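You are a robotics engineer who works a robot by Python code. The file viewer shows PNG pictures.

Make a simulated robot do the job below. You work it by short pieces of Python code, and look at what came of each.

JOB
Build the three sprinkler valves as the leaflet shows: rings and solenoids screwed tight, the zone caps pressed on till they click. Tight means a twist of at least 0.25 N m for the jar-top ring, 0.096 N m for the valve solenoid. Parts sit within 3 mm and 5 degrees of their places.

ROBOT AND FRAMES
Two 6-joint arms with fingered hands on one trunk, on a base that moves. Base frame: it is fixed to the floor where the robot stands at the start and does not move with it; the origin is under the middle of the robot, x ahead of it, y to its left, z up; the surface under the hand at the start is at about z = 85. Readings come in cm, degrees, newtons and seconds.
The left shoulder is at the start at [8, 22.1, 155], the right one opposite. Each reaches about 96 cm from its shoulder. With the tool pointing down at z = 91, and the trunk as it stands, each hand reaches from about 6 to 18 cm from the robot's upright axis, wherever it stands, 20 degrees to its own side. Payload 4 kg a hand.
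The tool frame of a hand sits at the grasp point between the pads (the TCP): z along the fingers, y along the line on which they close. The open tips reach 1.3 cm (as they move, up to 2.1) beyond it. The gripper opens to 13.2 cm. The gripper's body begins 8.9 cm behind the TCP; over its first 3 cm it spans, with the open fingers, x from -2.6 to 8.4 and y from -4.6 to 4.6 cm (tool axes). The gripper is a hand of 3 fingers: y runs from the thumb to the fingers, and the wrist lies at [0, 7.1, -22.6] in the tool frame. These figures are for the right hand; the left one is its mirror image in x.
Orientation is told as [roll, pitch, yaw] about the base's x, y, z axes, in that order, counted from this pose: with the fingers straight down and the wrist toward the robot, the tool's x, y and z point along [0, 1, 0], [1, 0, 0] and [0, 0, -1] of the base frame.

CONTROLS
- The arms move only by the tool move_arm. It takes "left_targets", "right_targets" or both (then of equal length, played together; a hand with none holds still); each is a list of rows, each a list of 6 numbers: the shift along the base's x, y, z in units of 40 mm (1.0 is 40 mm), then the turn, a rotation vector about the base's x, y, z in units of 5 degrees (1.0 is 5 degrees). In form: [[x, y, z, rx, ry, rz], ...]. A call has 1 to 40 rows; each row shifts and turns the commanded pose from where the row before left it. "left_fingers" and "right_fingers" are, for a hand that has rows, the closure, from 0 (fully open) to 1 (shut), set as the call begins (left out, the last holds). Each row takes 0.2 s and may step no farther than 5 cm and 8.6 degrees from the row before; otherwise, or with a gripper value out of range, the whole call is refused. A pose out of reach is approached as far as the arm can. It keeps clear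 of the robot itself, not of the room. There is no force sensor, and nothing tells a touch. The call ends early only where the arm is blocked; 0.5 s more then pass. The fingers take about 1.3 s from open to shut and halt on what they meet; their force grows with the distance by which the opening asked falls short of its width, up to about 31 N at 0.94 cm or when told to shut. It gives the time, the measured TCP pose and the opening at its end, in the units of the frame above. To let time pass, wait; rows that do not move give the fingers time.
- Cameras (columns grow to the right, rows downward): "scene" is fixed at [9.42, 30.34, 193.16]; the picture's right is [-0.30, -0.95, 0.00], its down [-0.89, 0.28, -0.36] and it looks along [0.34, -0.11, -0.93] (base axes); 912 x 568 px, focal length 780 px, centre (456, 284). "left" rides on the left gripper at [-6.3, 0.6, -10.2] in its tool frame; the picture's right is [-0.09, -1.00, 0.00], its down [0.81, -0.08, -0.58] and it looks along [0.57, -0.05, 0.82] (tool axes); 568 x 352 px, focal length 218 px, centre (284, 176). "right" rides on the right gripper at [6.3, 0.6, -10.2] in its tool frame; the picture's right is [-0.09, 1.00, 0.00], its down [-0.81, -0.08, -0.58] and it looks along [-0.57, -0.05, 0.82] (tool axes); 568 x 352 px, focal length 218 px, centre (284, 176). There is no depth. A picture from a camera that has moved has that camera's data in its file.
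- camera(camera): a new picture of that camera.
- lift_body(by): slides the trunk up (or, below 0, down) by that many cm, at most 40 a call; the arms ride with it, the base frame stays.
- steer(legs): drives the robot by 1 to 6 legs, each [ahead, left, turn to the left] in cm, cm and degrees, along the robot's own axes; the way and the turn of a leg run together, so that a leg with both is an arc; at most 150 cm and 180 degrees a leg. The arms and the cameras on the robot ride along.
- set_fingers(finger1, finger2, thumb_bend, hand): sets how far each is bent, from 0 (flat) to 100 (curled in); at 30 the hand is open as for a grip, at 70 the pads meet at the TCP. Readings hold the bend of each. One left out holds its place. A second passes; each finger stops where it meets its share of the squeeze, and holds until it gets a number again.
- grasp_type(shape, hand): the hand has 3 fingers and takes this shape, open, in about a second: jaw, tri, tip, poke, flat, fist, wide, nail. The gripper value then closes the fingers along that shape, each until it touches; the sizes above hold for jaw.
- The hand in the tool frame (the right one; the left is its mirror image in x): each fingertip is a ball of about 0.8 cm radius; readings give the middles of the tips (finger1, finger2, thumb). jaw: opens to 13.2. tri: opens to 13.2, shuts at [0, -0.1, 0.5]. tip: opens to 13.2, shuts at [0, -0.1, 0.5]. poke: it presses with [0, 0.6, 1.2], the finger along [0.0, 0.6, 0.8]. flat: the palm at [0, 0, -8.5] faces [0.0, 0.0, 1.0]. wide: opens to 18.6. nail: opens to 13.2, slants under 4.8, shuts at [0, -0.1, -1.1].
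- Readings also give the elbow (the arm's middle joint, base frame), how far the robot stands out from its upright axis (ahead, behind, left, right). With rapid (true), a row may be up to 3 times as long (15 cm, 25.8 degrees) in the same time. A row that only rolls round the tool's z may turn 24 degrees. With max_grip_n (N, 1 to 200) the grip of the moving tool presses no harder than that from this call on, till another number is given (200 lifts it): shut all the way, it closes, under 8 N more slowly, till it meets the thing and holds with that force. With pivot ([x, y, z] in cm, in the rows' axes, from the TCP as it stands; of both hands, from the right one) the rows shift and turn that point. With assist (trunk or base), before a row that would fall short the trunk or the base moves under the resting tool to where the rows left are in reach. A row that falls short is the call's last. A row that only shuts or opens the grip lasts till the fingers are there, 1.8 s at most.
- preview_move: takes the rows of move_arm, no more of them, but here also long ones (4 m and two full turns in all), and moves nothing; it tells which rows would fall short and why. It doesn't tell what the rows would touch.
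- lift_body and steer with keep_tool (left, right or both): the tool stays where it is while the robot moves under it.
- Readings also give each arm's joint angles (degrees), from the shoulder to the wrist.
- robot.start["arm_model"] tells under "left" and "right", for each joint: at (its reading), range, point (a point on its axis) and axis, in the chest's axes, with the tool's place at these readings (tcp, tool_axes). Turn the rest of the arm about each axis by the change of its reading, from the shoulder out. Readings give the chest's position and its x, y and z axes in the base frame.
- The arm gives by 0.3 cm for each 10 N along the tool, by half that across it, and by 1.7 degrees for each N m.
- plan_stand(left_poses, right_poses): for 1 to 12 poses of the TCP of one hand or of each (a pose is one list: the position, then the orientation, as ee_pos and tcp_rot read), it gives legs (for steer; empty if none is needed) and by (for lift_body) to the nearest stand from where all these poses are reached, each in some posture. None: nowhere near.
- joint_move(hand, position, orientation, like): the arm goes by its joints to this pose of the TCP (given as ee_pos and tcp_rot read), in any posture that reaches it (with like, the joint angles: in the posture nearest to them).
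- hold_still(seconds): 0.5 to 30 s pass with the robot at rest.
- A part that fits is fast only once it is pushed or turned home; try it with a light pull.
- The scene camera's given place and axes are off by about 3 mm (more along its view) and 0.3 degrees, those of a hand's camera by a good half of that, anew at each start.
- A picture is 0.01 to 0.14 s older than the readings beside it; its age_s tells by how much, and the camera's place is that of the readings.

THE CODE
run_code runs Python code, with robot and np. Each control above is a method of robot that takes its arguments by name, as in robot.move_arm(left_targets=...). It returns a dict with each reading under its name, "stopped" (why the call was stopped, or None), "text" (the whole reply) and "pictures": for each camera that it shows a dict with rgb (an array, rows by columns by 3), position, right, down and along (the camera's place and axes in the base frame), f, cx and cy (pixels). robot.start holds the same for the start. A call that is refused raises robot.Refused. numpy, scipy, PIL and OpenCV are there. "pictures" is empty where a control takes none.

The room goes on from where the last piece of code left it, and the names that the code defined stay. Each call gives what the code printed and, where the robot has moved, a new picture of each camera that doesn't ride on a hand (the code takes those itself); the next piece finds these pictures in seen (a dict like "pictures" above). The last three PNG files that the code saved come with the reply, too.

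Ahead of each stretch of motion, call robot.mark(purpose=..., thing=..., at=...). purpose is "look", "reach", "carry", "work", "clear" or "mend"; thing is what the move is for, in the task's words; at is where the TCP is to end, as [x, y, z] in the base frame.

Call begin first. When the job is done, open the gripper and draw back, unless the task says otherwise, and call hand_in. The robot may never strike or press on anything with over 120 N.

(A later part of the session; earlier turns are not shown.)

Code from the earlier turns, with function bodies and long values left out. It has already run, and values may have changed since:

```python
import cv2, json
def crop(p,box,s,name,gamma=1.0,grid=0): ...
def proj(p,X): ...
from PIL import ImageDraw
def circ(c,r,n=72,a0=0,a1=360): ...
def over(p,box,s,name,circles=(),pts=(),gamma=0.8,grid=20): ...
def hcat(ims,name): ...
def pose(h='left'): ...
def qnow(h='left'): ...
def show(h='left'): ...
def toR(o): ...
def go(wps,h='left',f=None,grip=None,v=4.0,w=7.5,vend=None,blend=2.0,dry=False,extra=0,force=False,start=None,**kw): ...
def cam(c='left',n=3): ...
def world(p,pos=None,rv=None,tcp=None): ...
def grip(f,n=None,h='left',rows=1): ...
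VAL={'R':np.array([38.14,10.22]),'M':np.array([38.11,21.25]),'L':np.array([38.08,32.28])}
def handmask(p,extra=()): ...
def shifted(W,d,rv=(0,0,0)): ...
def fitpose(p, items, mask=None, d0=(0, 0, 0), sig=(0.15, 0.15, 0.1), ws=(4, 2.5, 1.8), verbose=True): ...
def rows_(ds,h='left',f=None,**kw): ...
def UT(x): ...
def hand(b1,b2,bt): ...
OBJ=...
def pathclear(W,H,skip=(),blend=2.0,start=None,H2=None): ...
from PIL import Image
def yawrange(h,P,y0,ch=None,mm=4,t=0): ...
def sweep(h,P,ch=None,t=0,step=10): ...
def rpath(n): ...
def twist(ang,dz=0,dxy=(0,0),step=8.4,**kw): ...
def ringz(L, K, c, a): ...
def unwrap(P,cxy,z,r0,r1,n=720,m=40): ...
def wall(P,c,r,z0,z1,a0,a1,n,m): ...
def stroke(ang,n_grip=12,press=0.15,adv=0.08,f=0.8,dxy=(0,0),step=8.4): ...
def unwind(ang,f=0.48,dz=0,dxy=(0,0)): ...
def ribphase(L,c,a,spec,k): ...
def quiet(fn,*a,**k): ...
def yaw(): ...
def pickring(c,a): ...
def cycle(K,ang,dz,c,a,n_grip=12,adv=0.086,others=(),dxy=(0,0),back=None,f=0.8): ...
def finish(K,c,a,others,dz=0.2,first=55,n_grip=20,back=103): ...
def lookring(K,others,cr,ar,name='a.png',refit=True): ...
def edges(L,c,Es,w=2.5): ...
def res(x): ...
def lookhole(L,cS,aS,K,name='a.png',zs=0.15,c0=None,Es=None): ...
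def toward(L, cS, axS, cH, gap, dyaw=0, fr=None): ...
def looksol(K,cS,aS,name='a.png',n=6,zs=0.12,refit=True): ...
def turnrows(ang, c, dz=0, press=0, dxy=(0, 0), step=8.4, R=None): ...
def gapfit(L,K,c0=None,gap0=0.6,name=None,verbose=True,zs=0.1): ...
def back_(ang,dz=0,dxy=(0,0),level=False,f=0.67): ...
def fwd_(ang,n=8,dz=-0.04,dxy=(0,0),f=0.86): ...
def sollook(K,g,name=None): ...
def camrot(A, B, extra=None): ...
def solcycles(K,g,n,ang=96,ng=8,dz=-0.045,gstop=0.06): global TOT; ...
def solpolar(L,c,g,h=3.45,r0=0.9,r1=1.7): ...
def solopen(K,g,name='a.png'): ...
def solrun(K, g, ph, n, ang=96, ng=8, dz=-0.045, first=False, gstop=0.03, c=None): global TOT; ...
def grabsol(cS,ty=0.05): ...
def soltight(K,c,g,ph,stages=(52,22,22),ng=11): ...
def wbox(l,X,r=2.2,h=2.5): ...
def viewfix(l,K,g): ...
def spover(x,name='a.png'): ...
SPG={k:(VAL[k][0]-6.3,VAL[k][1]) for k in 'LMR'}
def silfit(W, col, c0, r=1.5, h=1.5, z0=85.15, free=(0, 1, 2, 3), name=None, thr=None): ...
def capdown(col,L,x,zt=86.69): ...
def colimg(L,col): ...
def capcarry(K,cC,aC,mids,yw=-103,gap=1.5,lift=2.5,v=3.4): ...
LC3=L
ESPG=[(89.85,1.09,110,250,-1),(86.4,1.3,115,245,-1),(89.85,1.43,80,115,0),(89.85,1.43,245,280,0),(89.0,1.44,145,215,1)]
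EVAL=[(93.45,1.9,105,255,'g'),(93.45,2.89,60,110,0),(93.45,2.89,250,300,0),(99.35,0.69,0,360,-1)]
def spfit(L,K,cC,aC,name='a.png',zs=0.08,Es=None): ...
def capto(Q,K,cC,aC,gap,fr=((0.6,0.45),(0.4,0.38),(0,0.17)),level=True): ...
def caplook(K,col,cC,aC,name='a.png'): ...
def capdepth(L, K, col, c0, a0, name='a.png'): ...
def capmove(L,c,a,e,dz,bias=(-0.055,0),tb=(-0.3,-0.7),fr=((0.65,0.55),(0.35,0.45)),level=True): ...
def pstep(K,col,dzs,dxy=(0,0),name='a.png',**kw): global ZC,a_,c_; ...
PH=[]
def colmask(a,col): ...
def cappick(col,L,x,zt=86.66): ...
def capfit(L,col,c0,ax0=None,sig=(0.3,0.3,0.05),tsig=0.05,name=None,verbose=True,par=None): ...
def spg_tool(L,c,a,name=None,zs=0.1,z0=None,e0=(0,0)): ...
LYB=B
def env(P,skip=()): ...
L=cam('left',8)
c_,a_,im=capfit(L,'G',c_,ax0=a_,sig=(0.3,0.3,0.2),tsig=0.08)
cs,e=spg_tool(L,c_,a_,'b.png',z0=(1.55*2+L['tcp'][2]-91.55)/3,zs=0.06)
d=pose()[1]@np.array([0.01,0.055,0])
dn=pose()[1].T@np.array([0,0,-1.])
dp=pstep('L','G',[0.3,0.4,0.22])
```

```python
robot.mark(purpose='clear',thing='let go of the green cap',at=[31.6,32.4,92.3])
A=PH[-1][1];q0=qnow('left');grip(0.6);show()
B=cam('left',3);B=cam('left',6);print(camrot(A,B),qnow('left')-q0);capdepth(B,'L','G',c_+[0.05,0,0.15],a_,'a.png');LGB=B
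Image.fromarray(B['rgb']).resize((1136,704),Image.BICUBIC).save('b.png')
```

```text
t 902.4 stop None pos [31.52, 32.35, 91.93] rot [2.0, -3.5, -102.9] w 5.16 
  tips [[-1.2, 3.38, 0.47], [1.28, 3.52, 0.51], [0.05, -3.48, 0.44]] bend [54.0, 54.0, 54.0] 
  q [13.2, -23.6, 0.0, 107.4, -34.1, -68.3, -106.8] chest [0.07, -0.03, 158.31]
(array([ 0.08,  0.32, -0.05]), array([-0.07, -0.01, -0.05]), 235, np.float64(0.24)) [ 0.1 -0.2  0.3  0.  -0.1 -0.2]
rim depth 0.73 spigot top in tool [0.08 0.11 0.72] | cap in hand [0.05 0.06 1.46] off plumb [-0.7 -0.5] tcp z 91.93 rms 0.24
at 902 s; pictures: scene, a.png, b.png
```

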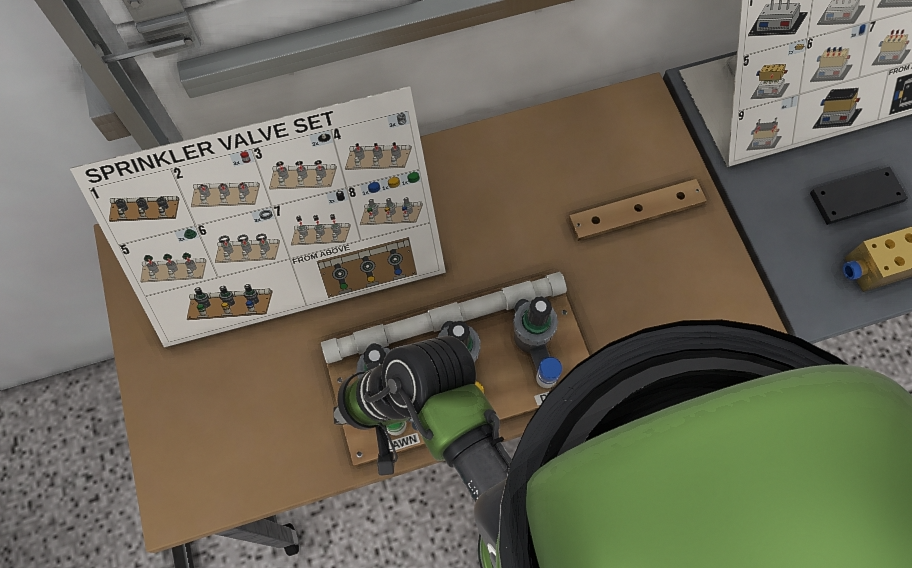

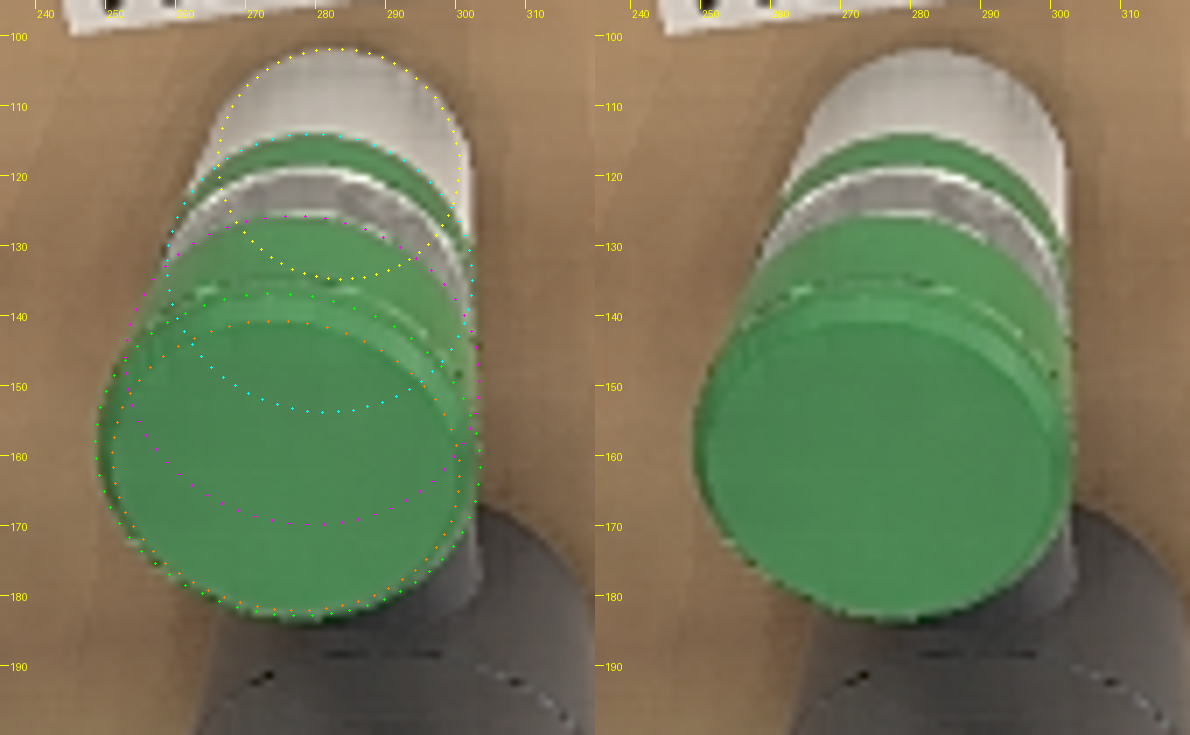

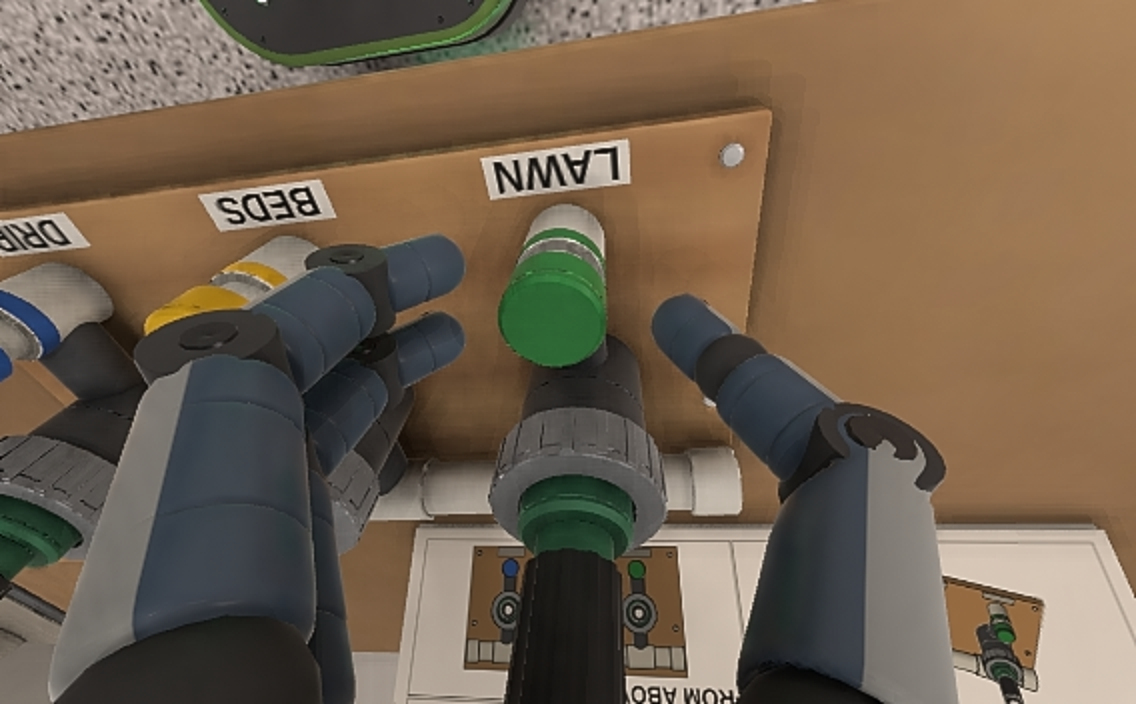

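```python
def ovsp(l,K0,K,extra=(),w=620):
    m=handmask(l);Q=fitpose(l,[(SPG[K0],[ESPG[1],ESPG[4]]),(VAL[K0],EVAL[1:3]+[(94.25,1.8,110,250,0),(91.58,2.89,130,230,0)]),(SPG[K],[ESPG[1],ESPG[4]])],m,d0=(0.2,-0.05,-0.05),sig=(0.2,0.2,0.1),ws=(4,2.5,1.5))
    C=SPG[K];uv=np.vstack([proj(Q,circ(np.r_[C,z],1.8,16)) for z in(86.4,92.3)]);b=(int(uv[:,0].min()),max(0,int(uv[:,1].min())),int(uv[:,0].max()),int(uv[:,1].max()))
    return over(Q,b,w/(b[2]-b[0]),None,[((*C,z),r) for z,r in [(89.85,1.43),(89.0,1.44),(86.4,1.3)]+list(extra)],gamma=0.9,grid=10)
hcat([ovsp(LYB,'M','L',[(91.55,0.95),(91.4,1.1),(89.85,1.09)]),ovsp(LC3,'R','M',[(91.55,0.95),(91.4,1.1),(89.85,1.09)])],'a.png')
hcat([ovsp(LGB,'L','M',[(90.77,1.5),(91.82,1.5),(92.19,1.345)]),ovsp(LYB,'M','R',[(90.77,1.5),(91.82,1.5),(92.19,1.345)])],'b.png')
crop(LGB,(465,280,530,352),12,'c.png',0.9)
```

```text
offset [ 0.15 -0.02 -0.26] rot [ 0.02 -0.21 -0.18] n [14, 11, 8, 7, 20, 16, 7, 1] rms px 0.61
offset [ 0.1  -0.31 -0.12] rot [ 0.92 -0.01 -0.19] n [10, 11, 7, 8, 13, 3, 15, 5] rms px 0.49
offset [ 0.29  0.12 -0.16] rot [-0.57 -0.33  0.23] n [20, 11, 8, 8, 20, 16, 9] rms px 0.53
offset [ 0.1  -0.02 -0.28] rot [-0.53 -0.31  0.18] n [19, 11, 8, 7, 21, 16, 10] rms px 0.52
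at 902 s; pictures: a.png, b.png, c.png
```

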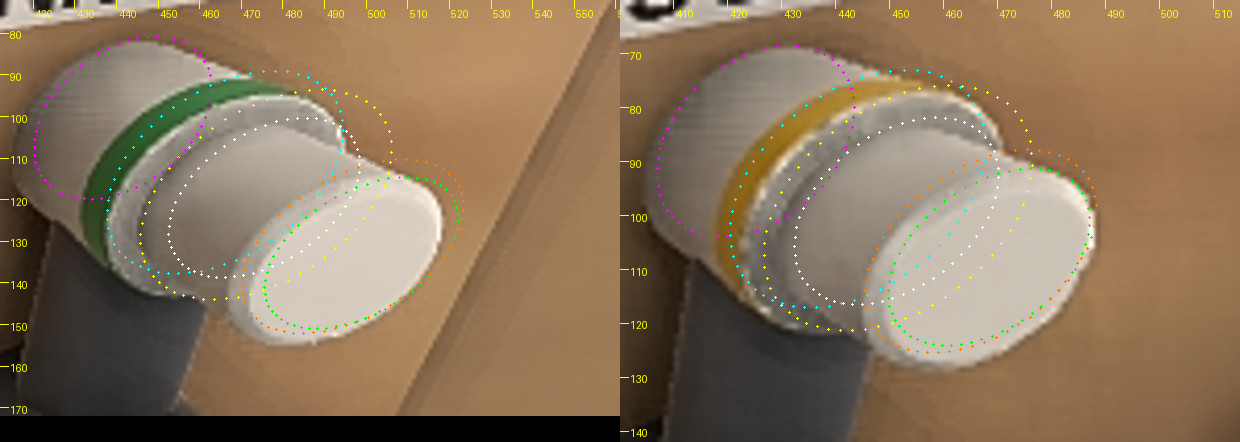

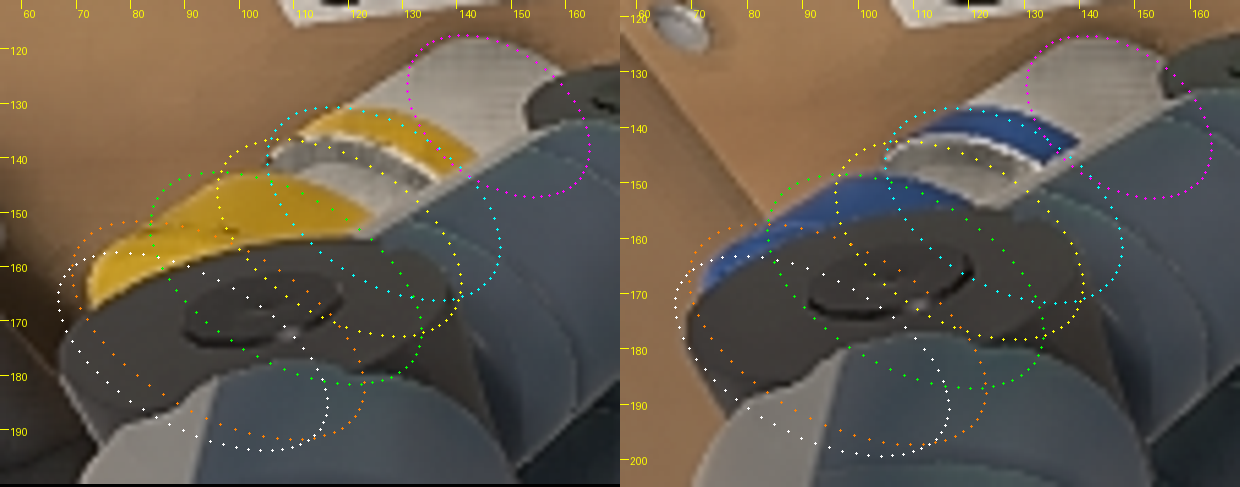

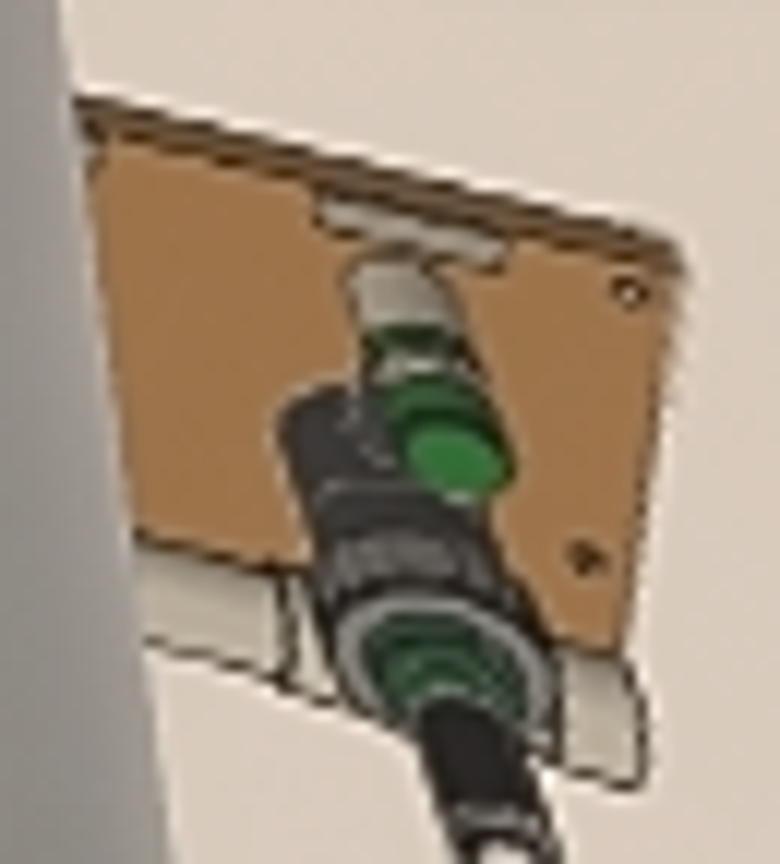

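```python
OBJ['spL']=(SPG['L'],[(1.5,92.25)])
p,R=pose();Xe=np.array([29.5,40,108.])
W=[(p+[-0.3,0,7],R),(np.array([30.3,35,104.5]),toR(-101)),(Xe,toR(-98))]
pathclear(W,hand(30,30,30),blend=2,H2=hand(45,45,45));go(W,dry=True,blend=2)
robot.mark(purpose='clear',thing='draw back from the finished valves',at=Xe.tolist())
go(W,blend=2,f=0.0,grip=200);show()
L=cam('left',3);L=cam('left',8);LE=L;Image.fromarray(L['rgb']).resize((1136,704),Image.BICUBIC).save('a.png')
S=cam('scene',8);crop(S,(310,260,620,475),4,'b.png',0.9)
```

```text
closest ((1.21, 'spM', 29), array([31.5, 32.4, 91.9]))
[31.46 32.35 93.24] [   2.    -3.5 -102.9] [  13.  -24.  109.  -34.  -70. -108.] 0.0
[31.35 32.35 95.78] [   2.    -3.5 -102.9] [  13.  -24.  114.  -33.  -74. -110.] 0.0
[31.11 32.71 99.43] [   1.81   -3.17 -102.72] [  13.  -25.  121.  -33.  -78. -114.] 0.0
[ 30.57  34.21 102.84] [   0.58   -1.05 -101.55] [  15.  -25.  126.  -34.  -82. -117.] 0.0
[ 30.13  36.1  105.23] [   0.      0.   -100.35] [  18.  -24.  129.  -34.  -84. -122.] 0.0
[ 29.82  37.99 106.59] [  0.    0.  -99.2] [  23.  -22.  130.  -33.  -85. -126.] 0.0
[ 29.61  39.3  107.51] [  0.     0.   -98.42] [  26.  -21.  131.  -32.  -85. -129.] 0.0
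[ 29.5  40.  108. ] [  0.   0. -98.] [  28.  -21.  132.  -32.  -86. -130.] 0.0
check (np.float64(15.4), np.float64(0.0), array([  28.,  -21.,  132.,  -32.,  -86., -130.])) 8 rows
every row is in reach
left fingertips at the last pose, as now bent (base frame): [[27.9, 36.9, 107.6], [30.3, 36.4, 107.6], [30.0, 43.5, 107.7]]
t 904.5 stop None pos [29.39, 40.05, 108.0] rot [0.0, -0.3, -98.1] w 13.16 
  tips [[-1.17, 7.33, 0.49], [1.14, 7.38, 0.51], [0.05, -7.47, 0.38]] bend [30.0, 30.0, 28.0] 
  q [28.6, -21.4, 0.0, 132.2, -30.9, -85.2, -131.1] chest [0.08, -0.01, 158.31]
at 904 s; pictures: scene, a.png, b.png
```

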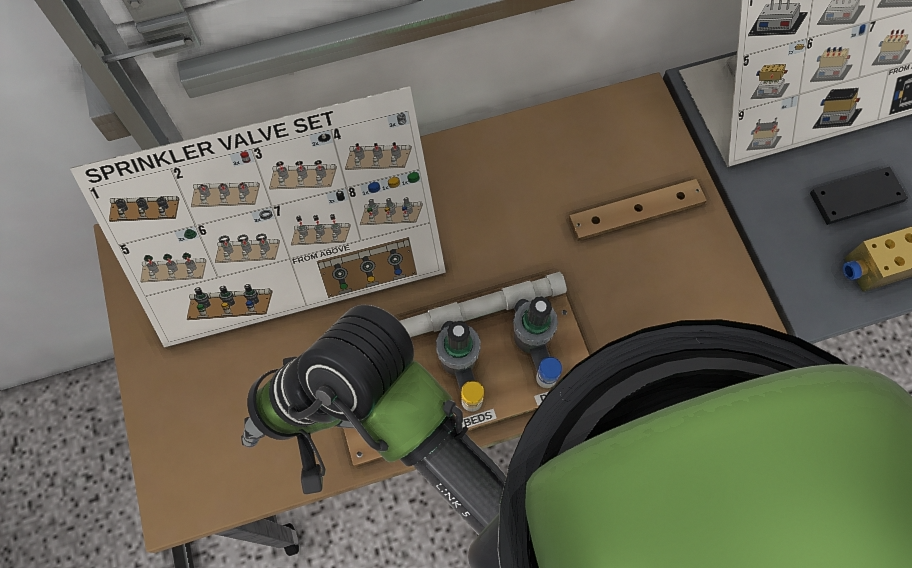

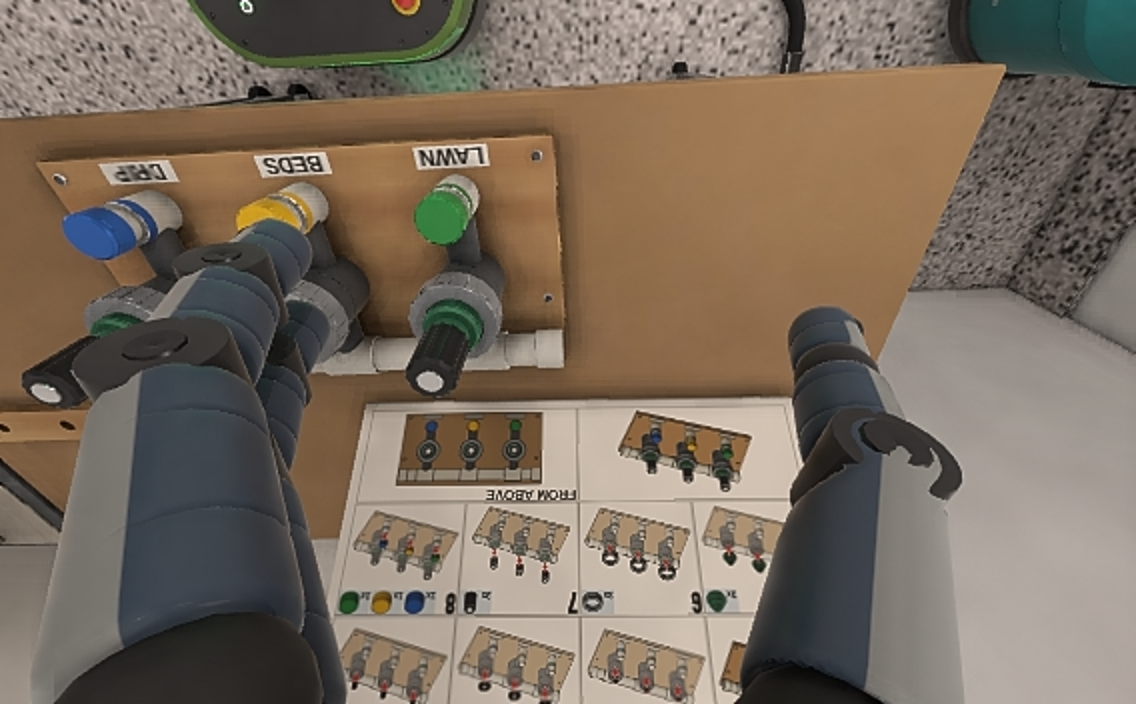

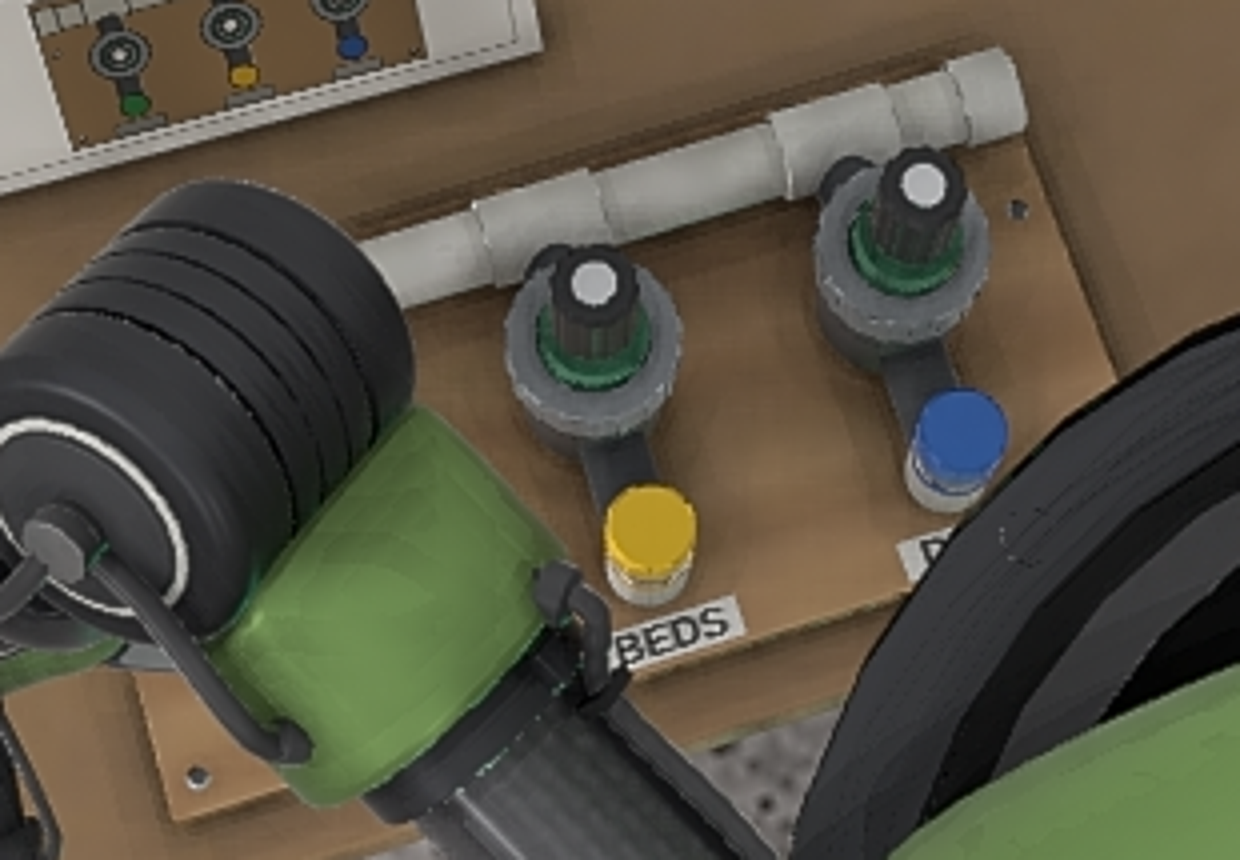

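```python
def strip(l,K,off=(0.15,0,-0.05)):
    Q=shifted(world(l),np.array(off),np.zeros(3));C=np.array(SPG[K]);v=Q['position'][:2]-C;D=np.linalg.norm(v);v/=D;t=np.array([-v[1],v[0]])
    zs=np.arange(94,85.5,-0.02);ss=np.arange(-2,2,0.02)
    X=np.array([[np.r_[C+v*1.4+t*s,z] for s in ss] for z in zs]).reshape(-1,3);uv=proj(Q,X).reshape(len(zs),len(ss),2).astype(np.float32)-0.5
    im=Image.fromarray(cv2.remap(l['rgb'],uv[...,0],uv[...,1],cv2.INTER_CUBIC)).resize((len(ss)*3//2,len(zs)*2),Image.BICUBIC);d=ImageDraw.Draw(im)
    for z in np.arange(86,94,0.5):y=(94-z)*100;d.line([0,y,14,y],fill=(255,255,0));d.text((16,y-5),str(z),fill=(255,255,0))
    print(K,'slope',round((Q['position'][2]-90)/(D-1.4),2));return im
hcat([strip(LYB,'L'),strip(LC3,'M'),strip(LE,'R'),strip(LE,'M'),strip(LGB,'M')],'a.png')
```

```text
L slope 1.27
M slope 1.59
R slope 0.93
M slope 1.42
M slope 0.9
at 904 s; pictures: a.png
```

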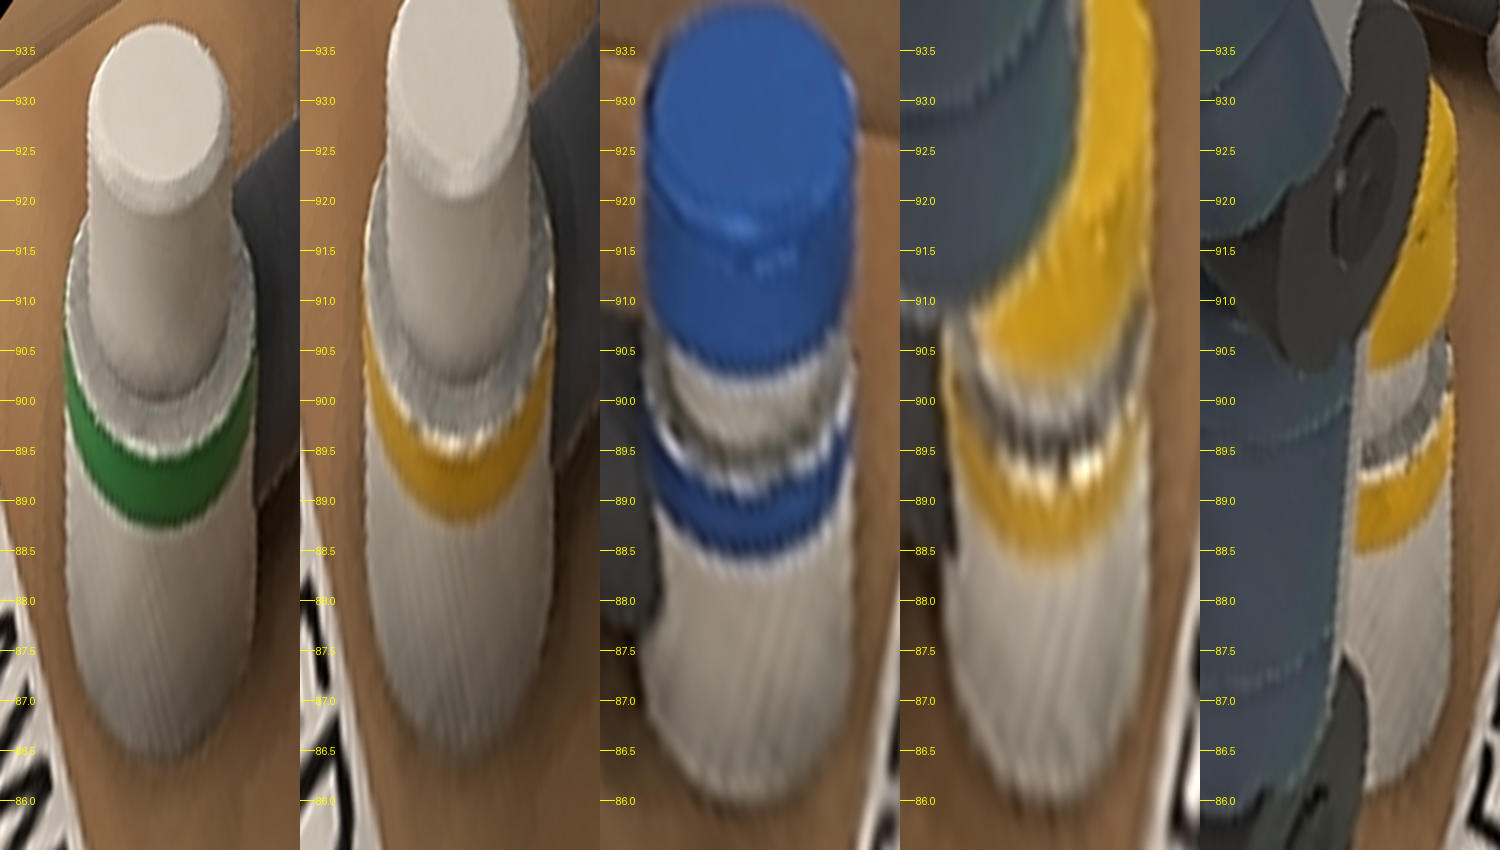

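Request:
hand_in()

```text
Handed in.
```

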